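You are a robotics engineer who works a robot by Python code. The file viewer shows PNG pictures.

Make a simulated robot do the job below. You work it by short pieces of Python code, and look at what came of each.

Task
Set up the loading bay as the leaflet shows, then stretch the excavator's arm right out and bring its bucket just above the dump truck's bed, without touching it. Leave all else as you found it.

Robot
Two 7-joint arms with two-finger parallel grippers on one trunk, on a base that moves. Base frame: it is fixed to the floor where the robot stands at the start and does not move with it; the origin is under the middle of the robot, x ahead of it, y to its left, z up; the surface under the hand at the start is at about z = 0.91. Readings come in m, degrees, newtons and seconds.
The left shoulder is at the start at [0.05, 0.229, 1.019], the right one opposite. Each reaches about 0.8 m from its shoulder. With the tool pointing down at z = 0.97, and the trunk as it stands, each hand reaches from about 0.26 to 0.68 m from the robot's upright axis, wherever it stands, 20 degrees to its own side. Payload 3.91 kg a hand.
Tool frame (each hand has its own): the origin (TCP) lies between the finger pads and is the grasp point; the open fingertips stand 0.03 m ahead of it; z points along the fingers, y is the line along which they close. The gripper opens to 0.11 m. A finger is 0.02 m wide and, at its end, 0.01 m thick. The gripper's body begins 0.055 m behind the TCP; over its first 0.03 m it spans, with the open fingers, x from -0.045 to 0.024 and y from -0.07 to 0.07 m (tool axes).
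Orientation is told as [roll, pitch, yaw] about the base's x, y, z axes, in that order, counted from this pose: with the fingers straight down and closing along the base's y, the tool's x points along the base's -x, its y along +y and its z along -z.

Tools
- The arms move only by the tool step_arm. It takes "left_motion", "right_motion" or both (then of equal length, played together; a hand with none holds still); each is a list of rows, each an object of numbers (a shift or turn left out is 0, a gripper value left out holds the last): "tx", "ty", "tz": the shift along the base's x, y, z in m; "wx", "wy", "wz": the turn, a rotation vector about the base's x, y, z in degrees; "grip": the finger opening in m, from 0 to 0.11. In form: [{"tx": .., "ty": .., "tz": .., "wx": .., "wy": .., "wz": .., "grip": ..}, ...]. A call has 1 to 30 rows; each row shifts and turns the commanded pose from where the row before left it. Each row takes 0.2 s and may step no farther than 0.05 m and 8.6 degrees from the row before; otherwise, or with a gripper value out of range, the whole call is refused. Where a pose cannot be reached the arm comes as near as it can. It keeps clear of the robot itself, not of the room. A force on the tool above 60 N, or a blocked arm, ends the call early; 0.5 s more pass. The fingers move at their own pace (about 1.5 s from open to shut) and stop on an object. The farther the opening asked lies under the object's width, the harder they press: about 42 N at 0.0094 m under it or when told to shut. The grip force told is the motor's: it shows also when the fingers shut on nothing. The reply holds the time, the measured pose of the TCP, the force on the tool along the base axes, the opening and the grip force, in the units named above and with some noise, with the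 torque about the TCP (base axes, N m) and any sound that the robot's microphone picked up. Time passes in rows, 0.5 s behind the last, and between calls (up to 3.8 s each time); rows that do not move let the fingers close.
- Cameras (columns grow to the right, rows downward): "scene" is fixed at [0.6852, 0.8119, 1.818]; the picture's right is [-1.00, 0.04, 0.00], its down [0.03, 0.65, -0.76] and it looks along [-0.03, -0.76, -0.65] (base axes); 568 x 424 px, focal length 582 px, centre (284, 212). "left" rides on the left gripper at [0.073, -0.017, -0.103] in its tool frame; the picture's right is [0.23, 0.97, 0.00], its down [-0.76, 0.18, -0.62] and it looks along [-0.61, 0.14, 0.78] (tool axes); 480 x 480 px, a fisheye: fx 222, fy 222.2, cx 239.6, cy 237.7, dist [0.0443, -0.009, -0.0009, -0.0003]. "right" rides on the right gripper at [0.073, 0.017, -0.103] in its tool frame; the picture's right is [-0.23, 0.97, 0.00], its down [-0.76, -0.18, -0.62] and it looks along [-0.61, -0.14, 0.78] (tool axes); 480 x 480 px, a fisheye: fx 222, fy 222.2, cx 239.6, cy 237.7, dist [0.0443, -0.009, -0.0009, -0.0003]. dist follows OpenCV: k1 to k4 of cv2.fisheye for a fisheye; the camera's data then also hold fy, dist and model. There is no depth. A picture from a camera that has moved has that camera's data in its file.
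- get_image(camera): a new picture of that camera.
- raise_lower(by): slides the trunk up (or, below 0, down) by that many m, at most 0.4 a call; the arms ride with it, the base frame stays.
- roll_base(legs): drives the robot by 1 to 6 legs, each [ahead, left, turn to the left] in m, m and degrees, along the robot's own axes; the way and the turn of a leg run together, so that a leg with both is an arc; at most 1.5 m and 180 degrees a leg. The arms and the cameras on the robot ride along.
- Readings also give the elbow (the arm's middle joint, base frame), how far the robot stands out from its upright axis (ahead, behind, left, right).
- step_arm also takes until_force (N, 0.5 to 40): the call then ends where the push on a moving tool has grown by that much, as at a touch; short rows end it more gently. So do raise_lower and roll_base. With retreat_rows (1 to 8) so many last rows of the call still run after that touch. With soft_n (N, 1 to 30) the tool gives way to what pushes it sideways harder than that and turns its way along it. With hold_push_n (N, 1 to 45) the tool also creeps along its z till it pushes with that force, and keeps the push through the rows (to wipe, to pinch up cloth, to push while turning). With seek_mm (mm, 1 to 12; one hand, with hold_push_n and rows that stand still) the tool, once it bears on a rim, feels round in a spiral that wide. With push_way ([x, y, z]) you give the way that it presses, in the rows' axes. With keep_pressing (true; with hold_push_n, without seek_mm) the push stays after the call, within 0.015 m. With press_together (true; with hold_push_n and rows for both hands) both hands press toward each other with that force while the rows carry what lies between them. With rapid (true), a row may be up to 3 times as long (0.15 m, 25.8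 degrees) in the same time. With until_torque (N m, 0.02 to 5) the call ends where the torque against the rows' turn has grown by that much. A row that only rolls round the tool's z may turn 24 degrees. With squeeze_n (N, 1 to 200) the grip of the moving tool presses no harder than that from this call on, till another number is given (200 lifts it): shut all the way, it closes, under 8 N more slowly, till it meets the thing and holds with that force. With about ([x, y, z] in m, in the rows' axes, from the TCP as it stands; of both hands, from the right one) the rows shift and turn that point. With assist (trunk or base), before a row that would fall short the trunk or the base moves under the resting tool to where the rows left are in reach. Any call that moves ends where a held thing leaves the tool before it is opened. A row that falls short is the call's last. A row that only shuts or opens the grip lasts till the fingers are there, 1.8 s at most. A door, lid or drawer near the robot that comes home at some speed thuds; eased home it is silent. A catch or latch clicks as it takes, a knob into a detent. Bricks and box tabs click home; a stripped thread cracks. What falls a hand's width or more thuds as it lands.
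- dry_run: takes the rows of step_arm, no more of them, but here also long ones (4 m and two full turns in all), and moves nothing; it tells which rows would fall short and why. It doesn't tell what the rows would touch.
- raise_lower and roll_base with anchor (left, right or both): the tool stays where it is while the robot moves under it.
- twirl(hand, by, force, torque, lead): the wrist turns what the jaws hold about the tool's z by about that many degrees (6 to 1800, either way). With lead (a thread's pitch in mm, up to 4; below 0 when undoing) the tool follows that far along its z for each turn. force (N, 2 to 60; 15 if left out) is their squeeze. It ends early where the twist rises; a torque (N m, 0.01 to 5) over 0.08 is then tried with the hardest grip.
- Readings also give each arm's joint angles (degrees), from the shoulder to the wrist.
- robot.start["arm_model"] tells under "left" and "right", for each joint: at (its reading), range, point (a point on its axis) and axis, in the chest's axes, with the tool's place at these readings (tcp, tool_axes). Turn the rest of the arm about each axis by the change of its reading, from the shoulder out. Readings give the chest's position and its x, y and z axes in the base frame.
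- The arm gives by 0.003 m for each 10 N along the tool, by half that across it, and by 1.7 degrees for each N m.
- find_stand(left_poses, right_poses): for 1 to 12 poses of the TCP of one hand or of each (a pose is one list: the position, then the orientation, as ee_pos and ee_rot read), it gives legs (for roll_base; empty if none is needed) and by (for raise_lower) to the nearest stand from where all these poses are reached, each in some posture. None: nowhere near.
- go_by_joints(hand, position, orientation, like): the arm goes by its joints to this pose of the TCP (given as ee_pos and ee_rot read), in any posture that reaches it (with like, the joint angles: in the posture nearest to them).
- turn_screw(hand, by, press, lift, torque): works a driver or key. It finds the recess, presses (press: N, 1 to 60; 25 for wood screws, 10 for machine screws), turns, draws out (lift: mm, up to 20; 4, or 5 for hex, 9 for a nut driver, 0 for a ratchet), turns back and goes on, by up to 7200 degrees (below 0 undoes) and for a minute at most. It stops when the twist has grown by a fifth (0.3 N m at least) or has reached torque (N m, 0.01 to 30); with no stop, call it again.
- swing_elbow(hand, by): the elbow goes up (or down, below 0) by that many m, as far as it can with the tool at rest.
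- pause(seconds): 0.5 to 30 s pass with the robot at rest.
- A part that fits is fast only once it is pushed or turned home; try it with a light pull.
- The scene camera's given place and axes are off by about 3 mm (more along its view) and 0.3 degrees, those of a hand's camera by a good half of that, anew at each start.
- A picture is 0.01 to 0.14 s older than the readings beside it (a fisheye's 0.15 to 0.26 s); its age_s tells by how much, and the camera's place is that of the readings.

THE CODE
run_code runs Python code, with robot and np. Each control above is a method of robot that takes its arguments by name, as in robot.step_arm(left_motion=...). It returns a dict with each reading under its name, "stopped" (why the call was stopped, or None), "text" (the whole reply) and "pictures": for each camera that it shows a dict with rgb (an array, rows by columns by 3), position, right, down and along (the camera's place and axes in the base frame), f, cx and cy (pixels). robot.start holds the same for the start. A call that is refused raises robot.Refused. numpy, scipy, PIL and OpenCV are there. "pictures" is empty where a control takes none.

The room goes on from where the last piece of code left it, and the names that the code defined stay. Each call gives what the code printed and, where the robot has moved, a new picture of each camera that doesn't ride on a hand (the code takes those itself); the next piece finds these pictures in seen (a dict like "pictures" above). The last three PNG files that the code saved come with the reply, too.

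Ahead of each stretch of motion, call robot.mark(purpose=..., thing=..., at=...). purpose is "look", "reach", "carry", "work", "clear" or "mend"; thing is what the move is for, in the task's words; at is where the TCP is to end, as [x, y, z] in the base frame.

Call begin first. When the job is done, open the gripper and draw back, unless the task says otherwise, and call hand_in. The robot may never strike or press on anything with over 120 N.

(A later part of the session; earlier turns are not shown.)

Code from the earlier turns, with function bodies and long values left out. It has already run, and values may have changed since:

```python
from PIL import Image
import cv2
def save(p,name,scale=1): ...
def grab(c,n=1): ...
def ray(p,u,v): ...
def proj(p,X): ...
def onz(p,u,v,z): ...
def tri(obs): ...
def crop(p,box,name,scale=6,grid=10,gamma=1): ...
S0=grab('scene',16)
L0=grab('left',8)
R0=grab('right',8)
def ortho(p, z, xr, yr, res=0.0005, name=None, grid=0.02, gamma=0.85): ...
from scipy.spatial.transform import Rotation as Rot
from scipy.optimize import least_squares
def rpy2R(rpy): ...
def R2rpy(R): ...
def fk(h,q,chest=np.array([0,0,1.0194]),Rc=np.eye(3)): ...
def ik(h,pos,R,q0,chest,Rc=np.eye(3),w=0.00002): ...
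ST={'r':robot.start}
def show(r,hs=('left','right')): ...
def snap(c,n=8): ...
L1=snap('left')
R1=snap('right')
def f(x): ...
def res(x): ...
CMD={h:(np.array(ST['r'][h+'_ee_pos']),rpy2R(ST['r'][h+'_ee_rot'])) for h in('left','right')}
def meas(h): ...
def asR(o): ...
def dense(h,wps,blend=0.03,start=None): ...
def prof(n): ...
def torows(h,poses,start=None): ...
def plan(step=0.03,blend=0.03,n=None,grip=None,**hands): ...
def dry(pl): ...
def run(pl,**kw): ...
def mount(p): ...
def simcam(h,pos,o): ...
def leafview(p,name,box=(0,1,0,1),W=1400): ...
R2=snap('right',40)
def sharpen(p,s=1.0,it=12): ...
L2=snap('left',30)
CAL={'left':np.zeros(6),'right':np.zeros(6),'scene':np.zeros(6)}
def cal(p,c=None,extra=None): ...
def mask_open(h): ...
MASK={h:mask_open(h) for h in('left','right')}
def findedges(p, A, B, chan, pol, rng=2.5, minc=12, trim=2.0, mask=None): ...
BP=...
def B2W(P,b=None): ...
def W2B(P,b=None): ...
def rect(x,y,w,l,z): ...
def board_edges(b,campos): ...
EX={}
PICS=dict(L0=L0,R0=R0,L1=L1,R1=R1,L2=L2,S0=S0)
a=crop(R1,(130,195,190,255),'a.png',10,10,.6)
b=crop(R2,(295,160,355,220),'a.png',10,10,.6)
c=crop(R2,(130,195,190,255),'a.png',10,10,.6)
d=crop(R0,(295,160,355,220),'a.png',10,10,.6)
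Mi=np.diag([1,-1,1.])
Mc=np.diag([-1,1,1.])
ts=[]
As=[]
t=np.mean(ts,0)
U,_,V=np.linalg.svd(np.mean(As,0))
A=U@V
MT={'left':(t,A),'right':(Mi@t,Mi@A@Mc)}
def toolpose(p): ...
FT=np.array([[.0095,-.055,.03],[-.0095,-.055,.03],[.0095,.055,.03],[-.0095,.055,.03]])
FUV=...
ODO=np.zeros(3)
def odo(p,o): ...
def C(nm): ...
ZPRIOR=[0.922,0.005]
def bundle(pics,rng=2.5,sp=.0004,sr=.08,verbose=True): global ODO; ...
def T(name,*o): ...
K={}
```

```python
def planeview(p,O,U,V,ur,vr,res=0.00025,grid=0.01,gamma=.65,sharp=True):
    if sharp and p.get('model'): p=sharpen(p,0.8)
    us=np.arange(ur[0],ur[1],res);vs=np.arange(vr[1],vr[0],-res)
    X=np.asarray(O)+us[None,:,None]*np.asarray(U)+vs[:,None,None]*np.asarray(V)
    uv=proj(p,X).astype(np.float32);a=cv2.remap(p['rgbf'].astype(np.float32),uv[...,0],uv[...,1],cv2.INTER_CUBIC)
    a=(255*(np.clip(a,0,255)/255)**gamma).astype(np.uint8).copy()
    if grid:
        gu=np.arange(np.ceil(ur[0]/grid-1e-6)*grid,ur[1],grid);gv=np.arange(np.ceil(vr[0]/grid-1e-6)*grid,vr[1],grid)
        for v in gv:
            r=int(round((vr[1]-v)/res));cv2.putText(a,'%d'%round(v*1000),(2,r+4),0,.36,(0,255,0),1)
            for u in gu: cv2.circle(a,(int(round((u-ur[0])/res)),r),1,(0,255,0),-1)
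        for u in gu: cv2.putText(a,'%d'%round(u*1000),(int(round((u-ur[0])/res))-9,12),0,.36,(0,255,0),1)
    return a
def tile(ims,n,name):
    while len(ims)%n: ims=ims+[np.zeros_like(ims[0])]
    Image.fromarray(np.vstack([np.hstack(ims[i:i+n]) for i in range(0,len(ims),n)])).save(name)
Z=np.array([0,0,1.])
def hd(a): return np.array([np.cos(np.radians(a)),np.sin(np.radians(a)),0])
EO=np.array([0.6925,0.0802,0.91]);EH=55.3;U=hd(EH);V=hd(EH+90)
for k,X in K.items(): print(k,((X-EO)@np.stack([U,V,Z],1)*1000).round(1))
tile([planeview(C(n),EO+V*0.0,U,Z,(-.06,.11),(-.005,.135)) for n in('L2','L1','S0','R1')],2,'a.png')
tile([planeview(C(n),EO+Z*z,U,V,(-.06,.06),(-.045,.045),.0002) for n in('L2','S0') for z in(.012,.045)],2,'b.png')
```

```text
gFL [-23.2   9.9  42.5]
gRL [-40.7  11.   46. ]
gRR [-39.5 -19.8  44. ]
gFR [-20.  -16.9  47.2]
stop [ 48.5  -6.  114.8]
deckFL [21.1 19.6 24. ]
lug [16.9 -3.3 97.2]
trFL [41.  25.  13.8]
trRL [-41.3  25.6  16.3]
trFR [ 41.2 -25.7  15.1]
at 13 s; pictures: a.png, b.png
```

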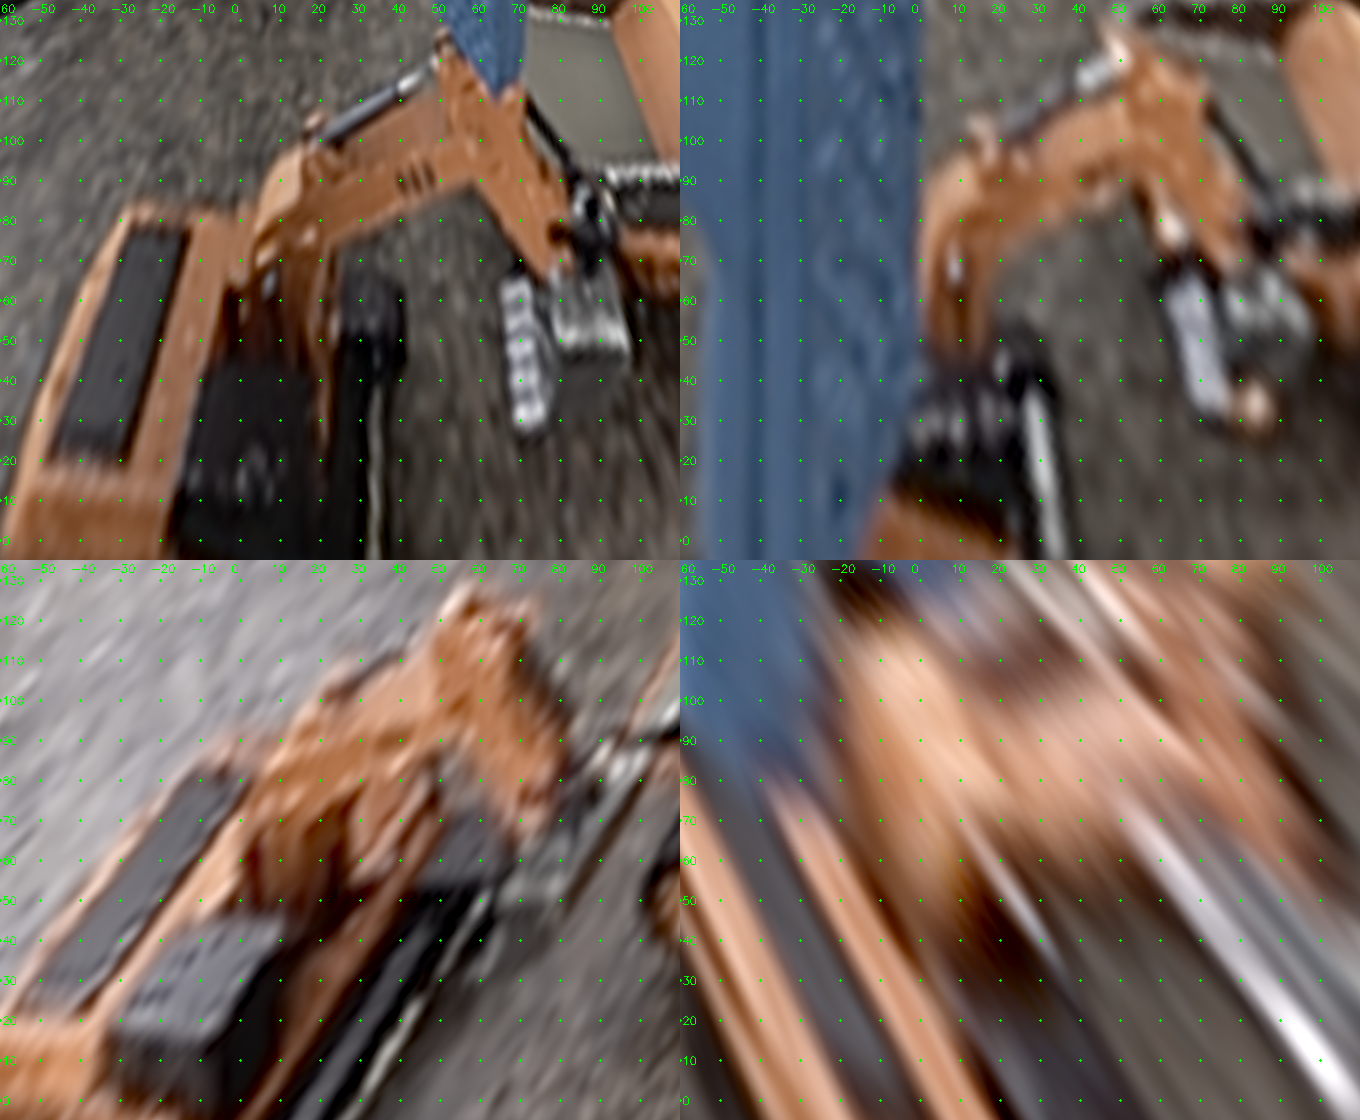

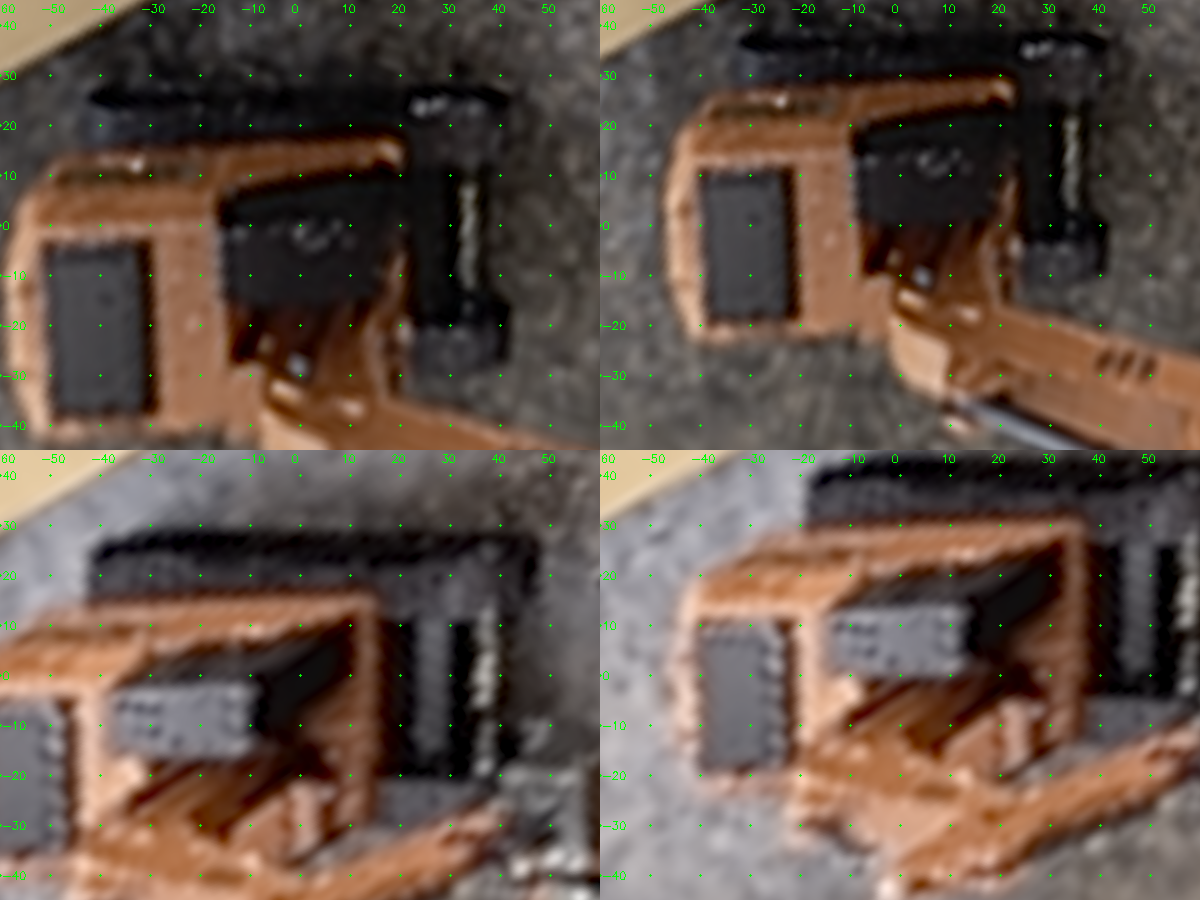

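```python
def chest(): return np.array(ST['r']['chest position'])
def qnow(h): return np.array(ST['r'][h+'_joint angles'])
def tip2tcp(tip,o): return np.asarray(tip)-0.03*asR(o)[:,2]
def follow(h,poses,q=None,ch=None,every=None):
    q=qnow(h) if q is None else q;ch=chest() if ch is None else ch
    for i,(p,R) in enumerate(poses):
        q,e,a=ik(h,np.array(p),asR(R),q,ch)
        if e>.001 or a>.5 or i==len(poses)-1 or (every and i%every==0): print('  ',i,np.round(p,3),q.round(0),round(e,4),round(a,1),'elbow',fk(h,q,ch)[2][3].round(2))
    return q
def chain(h,wps,q=None,start=None,ch=None):
    start=start or CMD[h]
    for w in wps:
        P,Rr,L=dense(h,[w],0,start);idx=np.linspace(0,len(P)-1,int(L/0.04)+2).astype(int)[1:]
        q=follow(h,[(P[i],Rr[i].as_matrix()) for i in idx],q,ch);start=(P[-1],Rr[-1].as_matrix())
    return q
oE=(0,15,EH-180);gE=tip2tcp(EO-0.008*U+Z*.008,oE)
oB=(0,15,BP['yaw']-90);pB=tip2tcp(B2W([BP['ex'],BP['ey']-.008,.008]),oB)
print('left');chain('left',[(gE+Z*.08,oE),(gE,oE),(pB,oB),((0.559,0.223,0.95),(0,0,-96)),((0.559,0.223,0.95),(0,0,-6)),((0.589,-0.121,0.95),(0,0,-96)),((0.589,-0.121,0.95),(0,0,-186)),((0.545,0.3,0.95),(0,0,-96)),((0.489,0.03,0.95),(0,0,-96)),((0.80,0.165,0.96),(0,0,-124))])
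for o in [(0,45,-96),(0,35,-96),(0,-45,84)]:
    print('right',o);chain('right',[((0.50,-0.28,1.06),o),((0.51,-0.11,0.975),o)])
```

```text
left
   5 [0.684 0.067 1.027] [ 103.   12. -101.   74.   91.  -92.  -65.] 0.0 0.0 elbow [0.49 0.28 1.23]
   2 [0.684 0.067 0.947] [  96.   12. -105.   74.   86.  -85.  -62.] 0.0 0.0 elbow [0.49 0.27 1.19]
   5 [ 0.514 -0.072  0.958] [  97.   -6. -101.   85.   97.  -94.   -6.] 0.0 0.0 elbow [0.49 0.17 1.19]
   7 [0.559 0.223 0.95 ] [  97.   53. -103.  113.   92.  -82.  -37.] 0.0 0.0 elbow [0.39 0.47 1.18]
   9 [0.559 0.223 0.95 ] [  98.   53. -103.  113.   92.  -82.   52.] 0.0 0.0 elbow [0.39 0.47 1.18]
   9 [ 0.589 -0.121  0.95 ] [ 92.  -9. -97.  66.  95. -84. -21.] 0.0 0.0 elbow [0.49 0.16 1.17]
   9 [ 0.589 -0.121  0.95 ] [  91.   -9.  -95.   66.   93.  -85. -111.] 0.0 0.0 elbow [0.49 0.16 1.16]
   10 [0.545 0.3   0.95 ] [  96.   67. -101.  114.   90.  -84.  -49.] 0.0 0.0 elbow [0.33 0.51 1.17]
   6 [0.489 0.03  0.95 ] [ 94.  22. -97. 115.  91. -83.  -4.] 0.0 0.0 elbow [0.48 0.33 1.18]
   8 [0.8   0.165 0.96 ] [  89.   -2.  -95.    8.   95.  -88. -114.] 0.0025 0.7 elbow [0.5  0.2  1.15]
right (0, 45, -96)
   10 [ 0.5  -0.28  1.06] [ 115.   89. -109.  117.  -48.   71.  -60.] 0.0 0.0 elbow [ 0.21 -0.54  1.16]
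   4 [ 0.51  -0.11   0.975] [ 105.   61. -117.  126.  -66.   34.  -37.] 0.0 0.0 elbow [ 0.35 -0.49  1.19]
right (0, 35, -96)
   10 [ 0.5  -0.28  1.06] [ 119.   85. -109.  119.  -56.   75.  -52.] 0.0 0.0 elbow [ 0.23 -0.54  1.18]
   4 [ 0.51  -0.11   0.975] [ 107.   57. -116.  126.  -75.   43.  -25.] 0.0 0.0 elbow [ 0.37 -0.48  1.21]
right (0, -45, 84)
   5 [ 0.656 -0.323  1.088] [ 107.   77.  -97.  109.  -89.   52. -172.] 0.0008 0.5 elbow [ 0.27 -0.53  1.18]
   6 [ 0.63  -0.316  1.083] [ 111.   80. -101.  116.  -90.   52. -172.] 0.0109 6.6 elbow [ 0.26 -0.53  1.18]
   7 [ 0.604 -0.309  1.078] [ 132.   81. -124.  123.  -90.   49. -172.] 0.0216 12.6 elbow [ 0.24 -0.53  1.19]
   8 [ 0.578 -0.302  1.074] [ 153.   80. -147.  129.  -91.   45. -172.] 0.0332 18.3 elbow [ 0.23 -0.53  1.21]
   9 [ 0.552 -0.294  1.069] [ 153.   81. -147.  134.  -93.   47. -172.] 0.0466 23.7 elbow [ 0.23 -0.53  1.2 ]
   10 [ 0.526 -0.287  1.065] [ 154.   81. -147.  139.  -94.   49. -172.] 0.0611 28.7 elbow [ 0.23 -0.53  1.2 ]
   11 [ 0.5  -0.28  1.06] [ 153.   79. -147.  144.  -95.   48. -172.] 0.0765 33.0 elbow [ 0.23 -0.53  1.21]
   0 [ 0.502 -0.246  1.043] [ 146.   74. -147.  144. -100.   39. -172.] 0.0671 27.7 elbow [ 0.26 -0.52  1.23]
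   1 [ 0.504 -0.212  1.026] [ 140.   68. -147.  143. -103.   30. -172.] 0.0553 22.7 elbow [ 0.28 -0.51  1.24]
   2 [ 0.506 -0.178  1.009] [ 135.   62. -147.  140. -105.   23. -172.] 0.0425 17.9 elbow [ 0.31 -0.5   1.26]
   3 [ 0.508 -0.144  0.992] [ 131.   55. -147.  137. -106.   15. -172.] 0.03 13.4 elbow [ 0.34 -0.48  1.27]
   4 [ 0.51  -0.11   0.975] [ 127.   47. -147.  134. -104.    9. -172.] 0.0191 9.3 elbow [ 0.37 -0.45  1.28]
at 13 s; pictures: none, as the robot has not moved
```

```python
def sync(h):
    p=robot.get_image(camera=h)['pictures'][h];p['cam']=h;return toolpose(p)
def meas(h):
    a=sync(h);b=(np.array(ST['r'][h+'_ee_pos']),rpy2R(ST['r'][h+'_ee_rot']));return a
for h in('left','right'):
    m=meas(h);print(h,m[0],R2rpy(m[1]),ST['r'][h+'_ee_pos'],CMD[h][0]);CMD[h]=m
robot.mark(purpose='reach',thing='excavator',at=list(gE))
zt=rpy2R(oE)[:,2]
pl=plan(step=0.033,left=[(gE-zt*0.085,(0,12,-115)),(gE-zt*0.03,oE)],right=[((0.50,-0.31,1.05),(0,50,-96))],grip={'left':0.066})
dry(pl);run(pl)
L3=snap('left',16);R3=snap('right',16);PICS['L3']=L3;PICS['R3']=R3
save(L3,'l.png',2);save(R3,'r.png',2)
tile([planeview(C(n),EO+Z*z,U,V,(-.06,.11),(-.045,.045),.0002) for n in('L3',) for z in(.014,.045,.1)],1,'b.png')
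```

```text
left [0.6591 0.114  1.0849] [ -0.1831  -0.0351 -70.0734] [0.659, 0.1144, 1.0846] [0.66  0.115 1.085]
right [ 0.8102 -0.3654  1.119 ] [  0.1442 -44.7304 -30.235 ] [0.8108, -0.3648, 1.1177] [ 0.812 -0.366  1.115]
16 rows; every row is in reach
t 16.6 stopped: None chest [0.1409, 0.0039, 1.1597]
  left [0.682, 0.0642, 0.9736] [-0.1, 14.8, -124.6] F [-0.2, -0.2, -1.1] M [-0.01, 0.03, -0.01] gap 0.0658 0.1 q [99.2, 11.7, -103.9, 75.4, 88.4, -87.9, -61.5]
  right [0.503, -0.3063, 1.0465] [0.1, 49.6, -95.5] F [-0.4, 0.8, -0.7] M [0.0, -0.01, -0.01] gap 0.1099 0.1 q [110.1, 91.9, -107.7, 112.4, -43.7, 71.9, -70.5]
  >> left joints allow a turn about the tool's z of: [110.0, -230.0]
  >> right joints allow a turn about the tool's z of: [240.0, -100.0]
  >> the right forearm leant on something, up to 27 N
  >> stops so far: 1
  err mm [ 2.7  2.9 -1.2] deg [-0.25  0.1   0.3 ]
  err mm [ 2.6  2.2 -3.6] deg [-0.59  0.09  0.32]
at 17 s; pictures: scene, l.png, r.png, b.png
```

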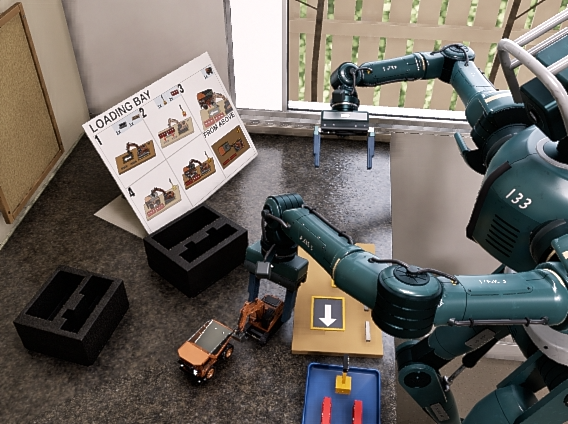

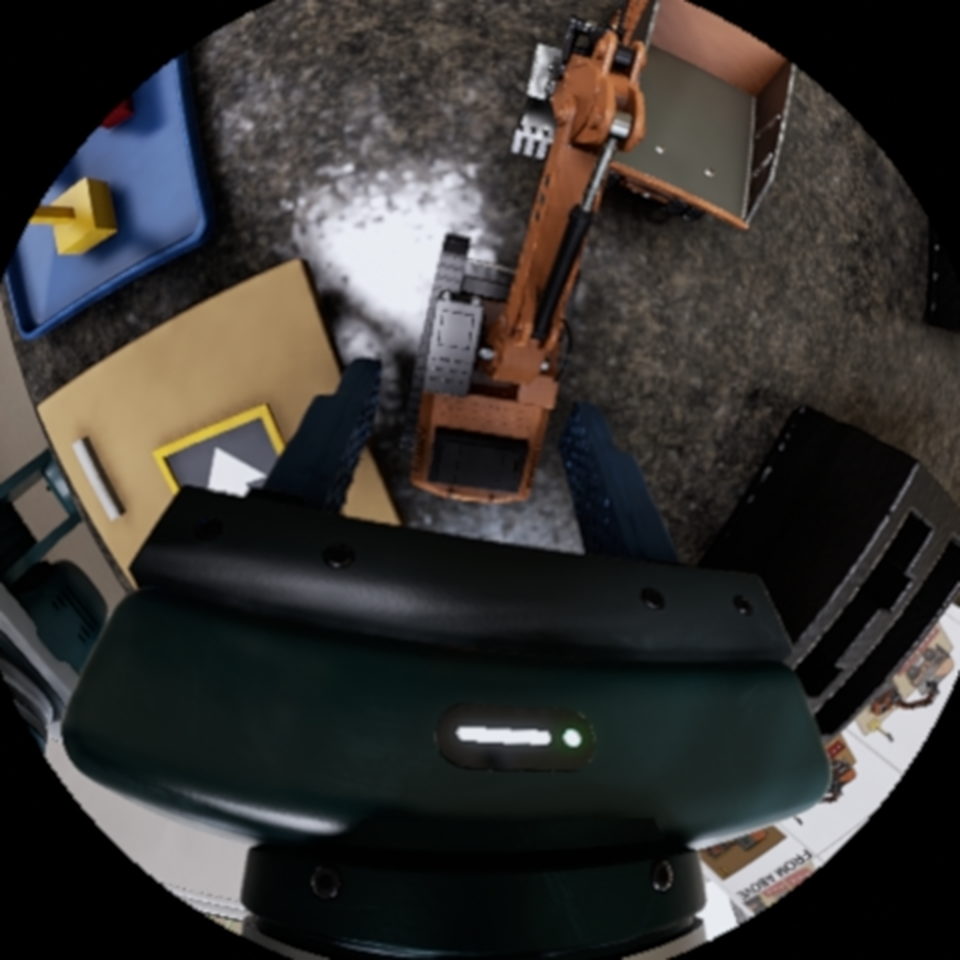

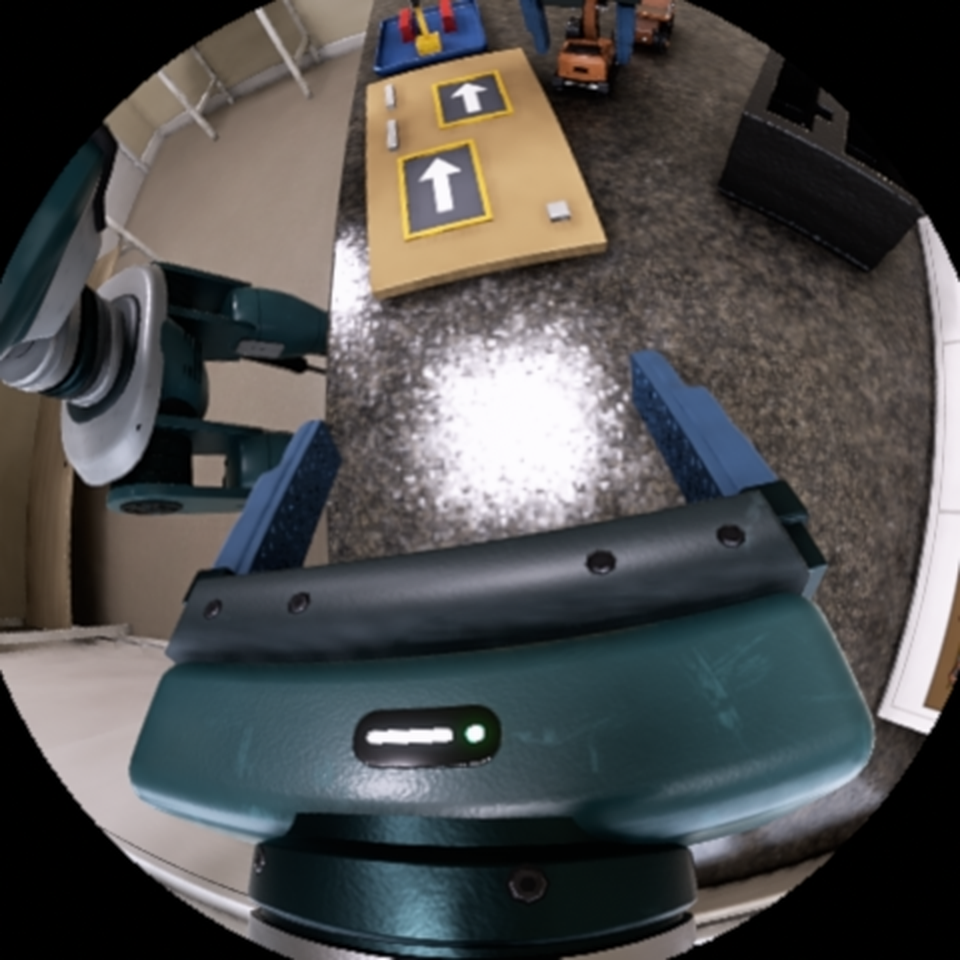

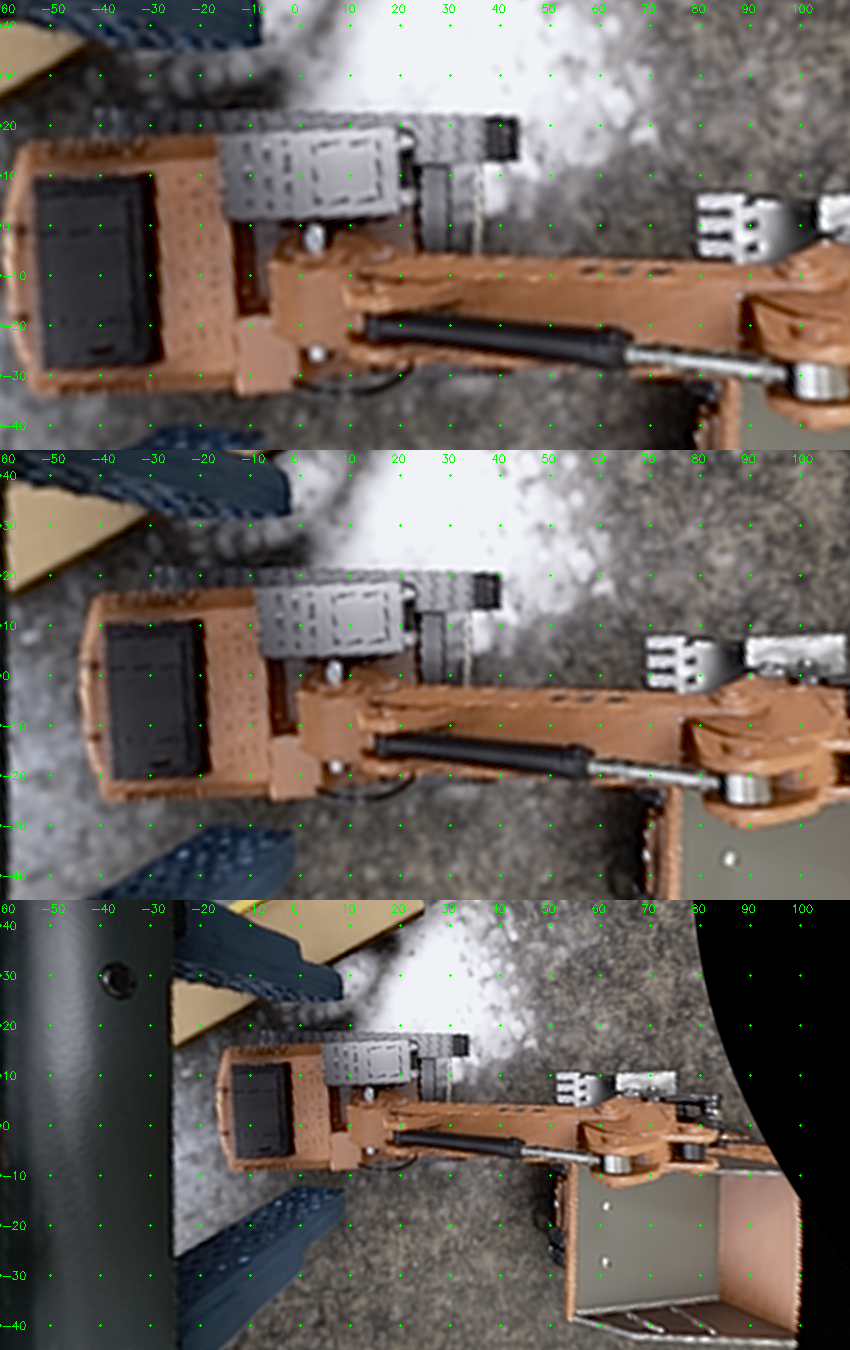

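```python
print(ST['r']['right_elbow'])
CMD['right']=meas('right')
robot.mark(purpose='mend',thing='right elbow off the wall',at=[0.60,-0.29,1.07])
pl=plan(step=0.03,right=[((0.60,-0.29,1.07),(0,35,-96))])
r=run(pl);print(r['text'])
R4=snap('right',16);PICS['R4']=R4;L4=snap('left',16);PICS['L4']=L4
save(R4,'r.png',2)
print(meas('left')[0],toolpose(L3)[0])
print('wall/table',[onz(C('S0'),u,v,0.91) for u,v in[(260,134),(320,137.5),(388,142)]])
print('frame',tri([(C('S0'),286,108),(C('R1'),59,220)]))
```

```text
[0.1979, -0.5388, 1.155]
t 17.5 stopped: stopped in row 2 (right hand): the arm was blocked; the commanded pose is now the measured one chest [0.139, 0.0023, 1.1589]
  right [0.5056, -0.3086, 1.0487] [0.2, 49.0, -96.1] F [0.3, 0.1, -0.7] M [0.0, 0.02, 0.01] gap 0.1099 0.0 q [110.2, 90.9, -107.3, 111.6, -44.1, 71.9, -69.6]
  >> right joints allow a turn about the tool's z of: [240.0, -100.0]
  >> the right forearm leant on something, up to 43 N
  >> hardest press of base, trunk or arm so far: 35 N
  >> stops so far: 2
  >> stopped in row 2 (right hand): the arm was blocked; the commanded pose is now the measured one
clock: 17.5
left_ee_pos: [0.679, 0.0638, 0.9771]
left_ee_rot: [0.0, 14.9, -124.5]
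left_force: [-0.1, -0.6, -0.7]
left_moment: [-0.01, 0.0, -0.01]
left_finger_gap: 0.0658
left_grip_force: 0.1
left_joint angles: [99.2, 11.7, -103.8, 75.2, 88.5, -88.0, -61.6]
left_elbow: [0.4923, 0.2705, 1.2032]
right_ee_pos: [0.5056, -0.3086, 1.0487]
right_ee_rot: [0.2, 49.0, -96.1]
right_force: [0.3, 0.1, -0.7]
right_moment: [0.0, 0.02, 0.01]
right_finger_gap: 0.1099
right_grip_force: 0.0
right_joint angles: [110.2, 90.9, -107.3, 111.6, -44.1, 71.9, -69.6]
right_elbow: [0.2043, -0.5407, 1.1573]
right joints allow a turn about the tool's z of: [240.0, -100.0]
the right forearm leant on something, up to 43 N
trunk travel left (down, up): [-0.379, 0.124]
robot x, y, heading: [0.1399, 0.0022, -0.0]
stands out: [0.592, 0.295, 0.343, 0.594]
chest position: [0.139, 0.0023, 1.1589]
chest axes: [[1.0, -0.0023, 0.0001], [0.0023, 1.0, -0.0029], [-0.0001, 0.0029, 1.0]]
hardest press of base, trunk or arm so far: 35 N
stops so far: 2
stopped in row 2 (right hand): the arm was blocked; the commanded pose is now the measured one
[0.6801 0.0631 0.9761] [0.6818 0.0637 0.9747]
wall/table [array([ 0.6937, -0.6213,  0.91  ]), array([ 0.523 , -0.5954,  0.91  ]), array([ 0.3334, -0.5638,  0.91  ])]
frame (array([ 0.6171, -0.6475,  0.9763]), [array([0.3, 0.5]), array([-0.2,  0.5])])
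at 17 s; hardest press of base, trunk or arm so far: 35 N; pictures: scene, r.png
```

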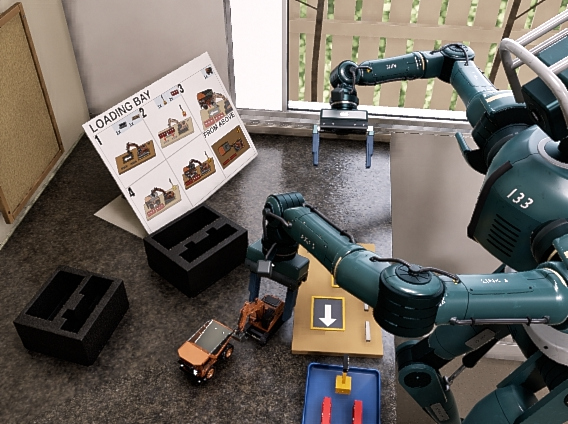

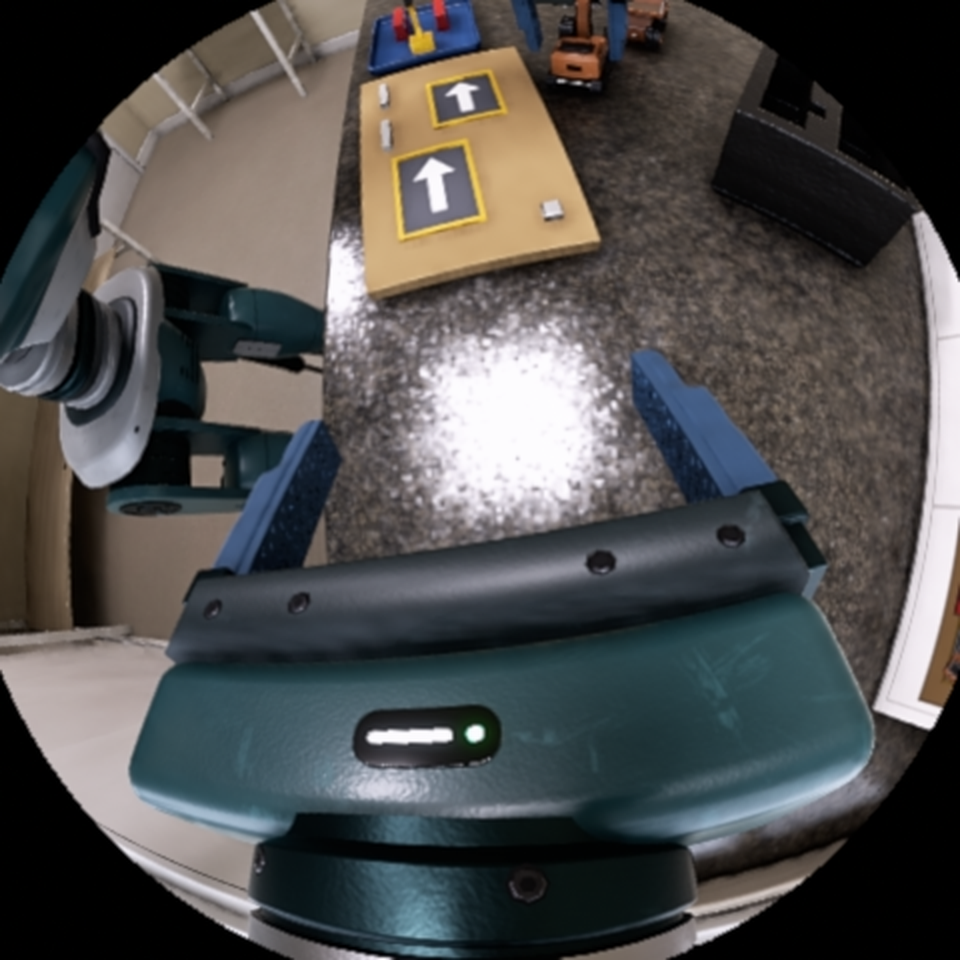

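```python
robot.mark(purpose='mend',thing='right elbow off the window',at=[0.506,-0.269,1.049])
r=robot.roll_base(legs=[[0,0.04,0]],anchor='left');show(r);print(r['right_elbow'],r['robot x, y, heading'],r['stands out'],r['chest axes'])
R5=snap('right',16);PICS['R5']=R5;L5=snap('left',16);PICS['L5']=L5
save(R5,'r.png',2);save(L5,'l.png',2)
for h in('left','right'):
    CMD[h]=meas(h);print(CMD[h][0],R2rpy(CMD[h][1]))
```

```text
t 19.2 stopped: None chest [0.1387, 0.0411, 1.1592]
  left [0.6803, 0.062, 0.9757] [0.1, 15.0, -124.4] F [-0.3, 0.6, 1.4] M [-0.02, 0.0, 0.02] gap 0.0658 0.0 q [98.0, 5.0, -102.6, 69.2, 88.5, -89.1, -60.8]
  right [0.5066, -0.2704, 1.0484] [0.3, 49.0, -95.9] F [-0.1, 0.5, 0.4] M [0.0, -0.02, 0.0] gap 0.1099 0.1 q [110.2, 90.9, -107.3, 111.6, -44.1, 72.0, -69.7]
  >> the right forearm leant on something, up to 30 N
  >> hardest press of base, trunk or arm so far: 35 N
  >> stops so far: 2
[0.2035, -0.4987, 1.157] [0.1345, 0.0394, 0.0] [0.592, 0.295, 0.304, 0.596] [[1.0, -0.0023, 0.0], [0.0023, 1.0, -0.0002], [0.0, 0.0002, 1.0]]
[0.6793 0.0604 0.9759] [   0.0767   14.9706 -124.3815]
[ 0.5055 -0.271   1.0481] [  0.2765  48.9875 -95.9154]
at 19 s; hardest press of base, trunk or arm so far: 35 N; pictures: scene, r.png, l.png
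```

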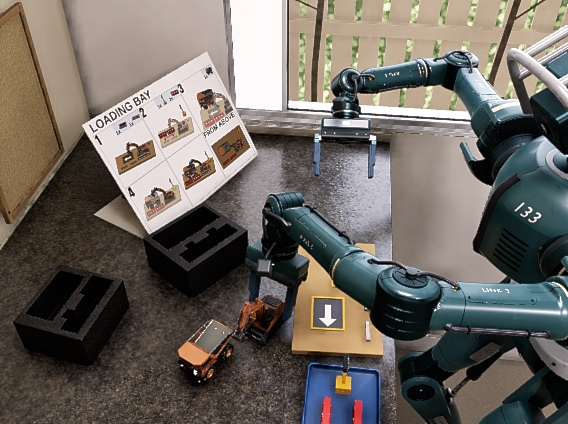

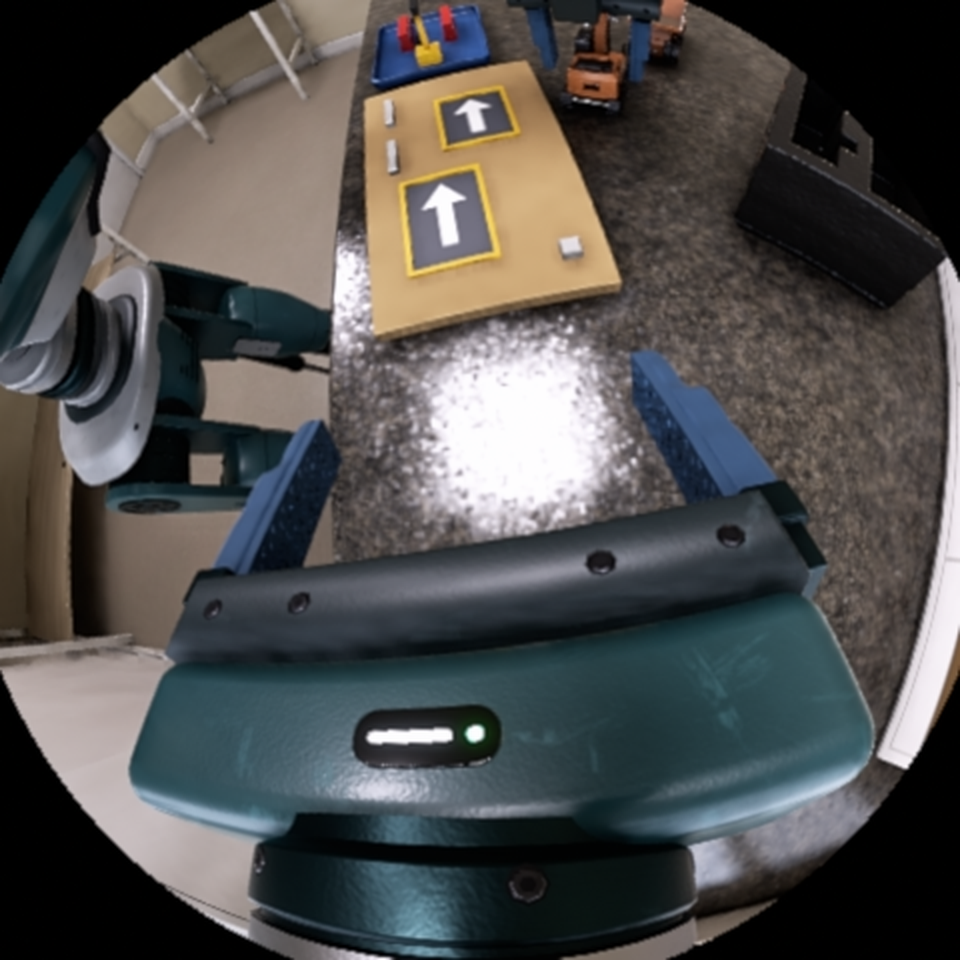

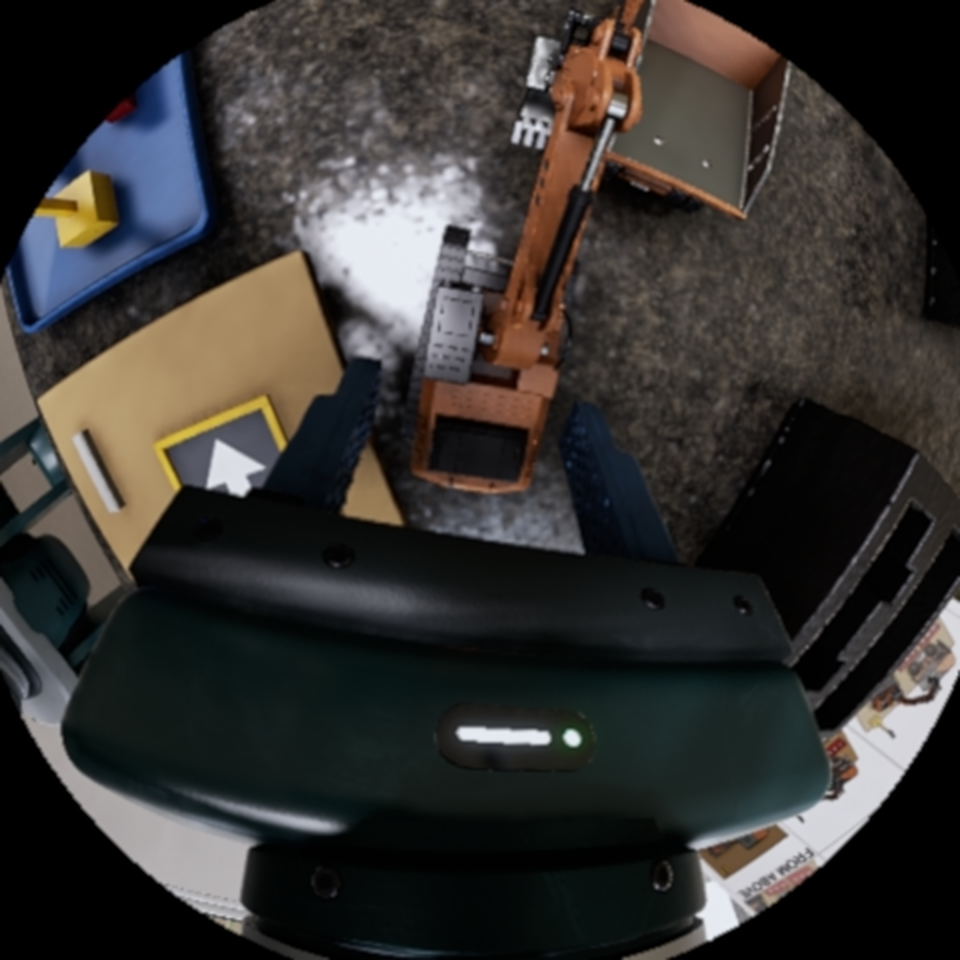

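```python
def boxpts(xr,yr,zr,n=6): return np.array([(x,y,z) for x in np.linspace(*xr,n) for y in np.linspace(*yr,n) for z in np.linspace(*zr,n)])
def mkmask(p,boxes=(),world=()):
    h=p['cam'];m=np.ones((480,480),np.uint8)
    body=[(0,480),(30,360),(52,270),(70,232),(90,240),(322,278),(384,283),(420,380),(480,480)] if h=='left' else [(0,480),(62,380),(92,283),(155,279),(340,247),(400,238),(416,284),(440,370),(480,480)]
    cv2.fillPoly(m,[np.int32(body)],0);q=cal(simcam(h,(0,0,0),np.eye(3)));g=p['gap']/2
    B=list(boxes)
    for s in(-1,1): B+=[((-.0115,.0115),(s*(g-.0015),s*(g+.012)),(0,.0315)),((-.013,.013),(s*(g-.0015),s*(g+.018)),(-.055,.008))]
    for b in B: cv2.fillConvexPoly(m,cv2.convexHull(np.int32(np.round(proj(q,boxpts(*b))))),0)
    for P in world: cv2.fillConvexPoly(m,cv2.convexHull(np.int32(np.round(proj(cal(p),P)))),0)
    yy,xx=np.mgrid[:480,:480];m[np.hypot(xx-240,yy-238)>250]=0
    p['mask']=m
for p in(L3,L4,L5,R3,R4,R5):mkmask(p)
bundle(PICS,3,sp=.0007,sr=.1,verbose=False);bundle(PICS,1.5,sp=.0007,sr=.1)
tile([planeview(C(n),EO+Z*z,U,V,(-.055,.055),(-.04,.04),.00016) for n in('L5','L2') for z in(.015,.045)],2,'b.png')
crop(sharpen(R5,.8),(260,0,350,65),'a.png',12,10,.55);
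```

```text
L0 347 rms 0.18 dpos [-1.59 -0.55  0.28] [ 0.03 -0.06  0.04] 0.11
R0 511 rms 0.17 dpos [-0.77 -0.36 -1.6 ] [ 0.02 -0.09 -0.1 ] 0.04
L1 616 rms 0.19 dpos [1.41 0.46 0.7 ] [-0.11 -0.08 -0.02] 0.08
R1 813 rms 0.20 dpos [ 0.85  0.54 -0.81] [-0.11 -0.01  0.13] 0.06
L2 852 rms 0.21 dpos [-0.61  1.07 -0.47] [ 0.04  0.06 -0.15] 0.1
S0 613 rms 0.20 dpos [ 0.04  0.11 -0.21] [ 0.04 -0.   -0.  ] -0.04
L3 369 rms 0.21 dpos [-0.89 -0.01  0.05] [ 0.02 -0.01  0.04] 0.35
R3 621 rms 0.21 dpos [ 0.29 -0.32  0.66] [0.04 0.11 0.04] 0.08
R4 622 rms 0.23 dpos [ 0.18 -0.88  0.31] [-0.05  0.09 -0.05] 0.09
L4 383 rms 0.28 dpos [-0.78 -0.46  0.38] [-0.02 -0.02  0.  ] 0.39
R5 702 rms 0.21 dpos [-0.15 -0.7   0.4 ] [-0.03  0.02  0.01] 0.03
L5 389 rms 0.24 dpos [-0.27  0.21  0.32] [0.01 0.04 0.05] 0.36
left fing [ 0.   0.   0.5 -0.4 -0.2  0.5  0.  -0.4]
right fing [-0.3 -0.3 -0.2 -0.1 -0.  -0.2  0.1  0.2]
left [1.22 0.56 0.88] [0.1  0.08 0.07]
right [ 1.31 -1.15 -1.24] [-0.18  0.16  0.15]
scene [-0.73  4.24  5.91] [ 0.39 -0.03 -0.04]
{'x': 0.5449, 'y': 0.0043, 'yaw': -5.9456, 'z': 0.9209, 'W': 0.1695, 'L': 0.3002, 'ex': -0.0223, 'ey': -0.062, 'ew': 0.0571, 'el': 0.0914, 'tx': 0.0178, 'ty': 0.0587, 'tw': 0.0572, 'tl': 0.0757, 'kh': 0.0034, 'eA0': -0.0281, 'eA1': 0.014, 'eA2': 0.0392, 'eAs': 0.0062, 'eAh': 0.0186, 'tA0': -0.0233, 'tA1': 0.0117, 'tA2': 0.0319, 'tAs': 0.0061, 'tAh': 0.0181, 'sx': 0.0573, 'sy': -0.1179, 'sw': 0.0134, 'sh': 0.0063, 'rx': -0.0582, 'r1': 0.0251, 'r2': 0.0992, 'rw': 0.0074, 'rl': 0.0441, 'rh': 0.0056} sd [0.0003 0.0003 0.0605 0.0005] odo [-0.0012 -0.0004 -0.0001]
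at 19 s; hardest press of base, trunk or arm so far: 35 N; pictures: b.png, a.png
```

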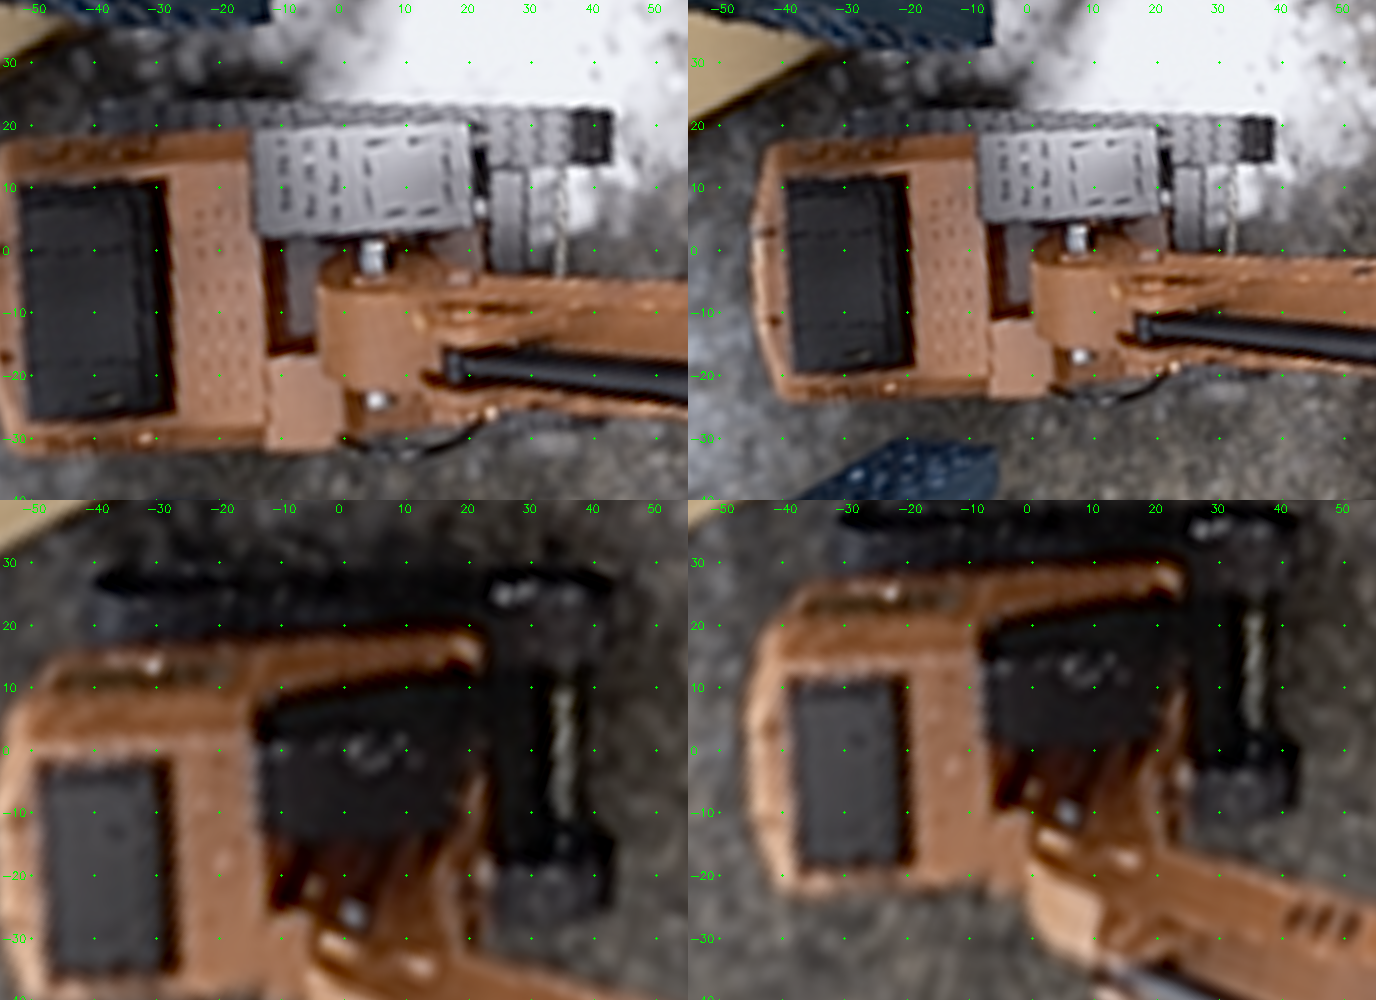

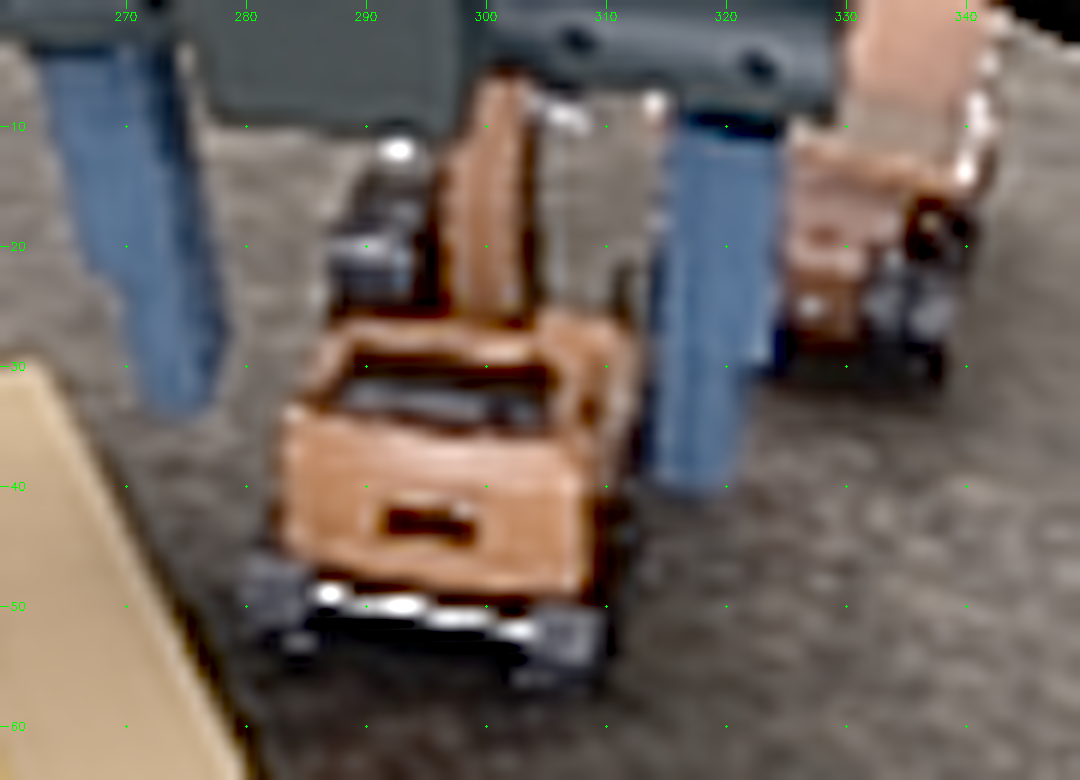

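```python
EO2=EO+U*0.0015-V*0.0017;EH2=54.3;U2=hd(EH2);V2=hd(EH2+90)
oE=(0,15,EH2-180);gE=tip2tcp(EO2-0.008*U2+Z*.0085,oE)
def addgrip(pl,h,g,n=0):
    for k,(rows,poses) in pl.items():
        rows.append({'grip':g} if k==h else {'tx':0.0});poses.append(poses[-1])
        for _ in range(n): rows.append({'tx':0.0});poses.append(poses[-1])
    return pl
robot.mark(purpose='reach',thing='excavator',at=list(gE))
run(addgrip(plan(step=0.012,left=[(gE,oE)]),'left',0.0),squeeze_n=25)
def take(nm,h,n=16,**kw):
    p=snap(h,n);PICS[nm]=p
    if h!='scene':mkmask(p,**kw)
    return p
L6=take('L6','left');R6=take('R6','right')
save(L6,'l.png',2);crop(sharpen(R6,.8),(260,0,350,65),'a.png',12,10,.55)
bx=hd(BP['yaw']);by=hd(BP['yaw']+90)
tile([planeview(C('R5'),B2W([0,-BP['L']/2,0]),bx,Z,(-.1,.1),(-.025,.015),.00016,.005)],1,'b.png')
```

```text
t 21.5 stopped: None chest [0.1387, 0.0411, 1.1592]
  left [0.6862, 0.0699, 0.9477] [-0.1, 15.0, -125.7] F [-0.3, -1.3, 0.7] M [0.01, -0.01, -0.01] gap 0.052 24.9 q [95.2, 5.8, -103.8, 68.8, 86.2, -86.5, -62.4]
  >> left joints allow a turn about the tool's z of: [110.0, -230.0]
  >> hardest press of base, trunk or arm so far: 35 N
  >> stops so far: 2
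  err mm [-1.3  1.3 -0.1] deg [0.01 0.04 0.06]
at 22 s; hardest press of base, trunk or arm so far: 35 N; pictures: scene, l.png, a.png, b.png
```

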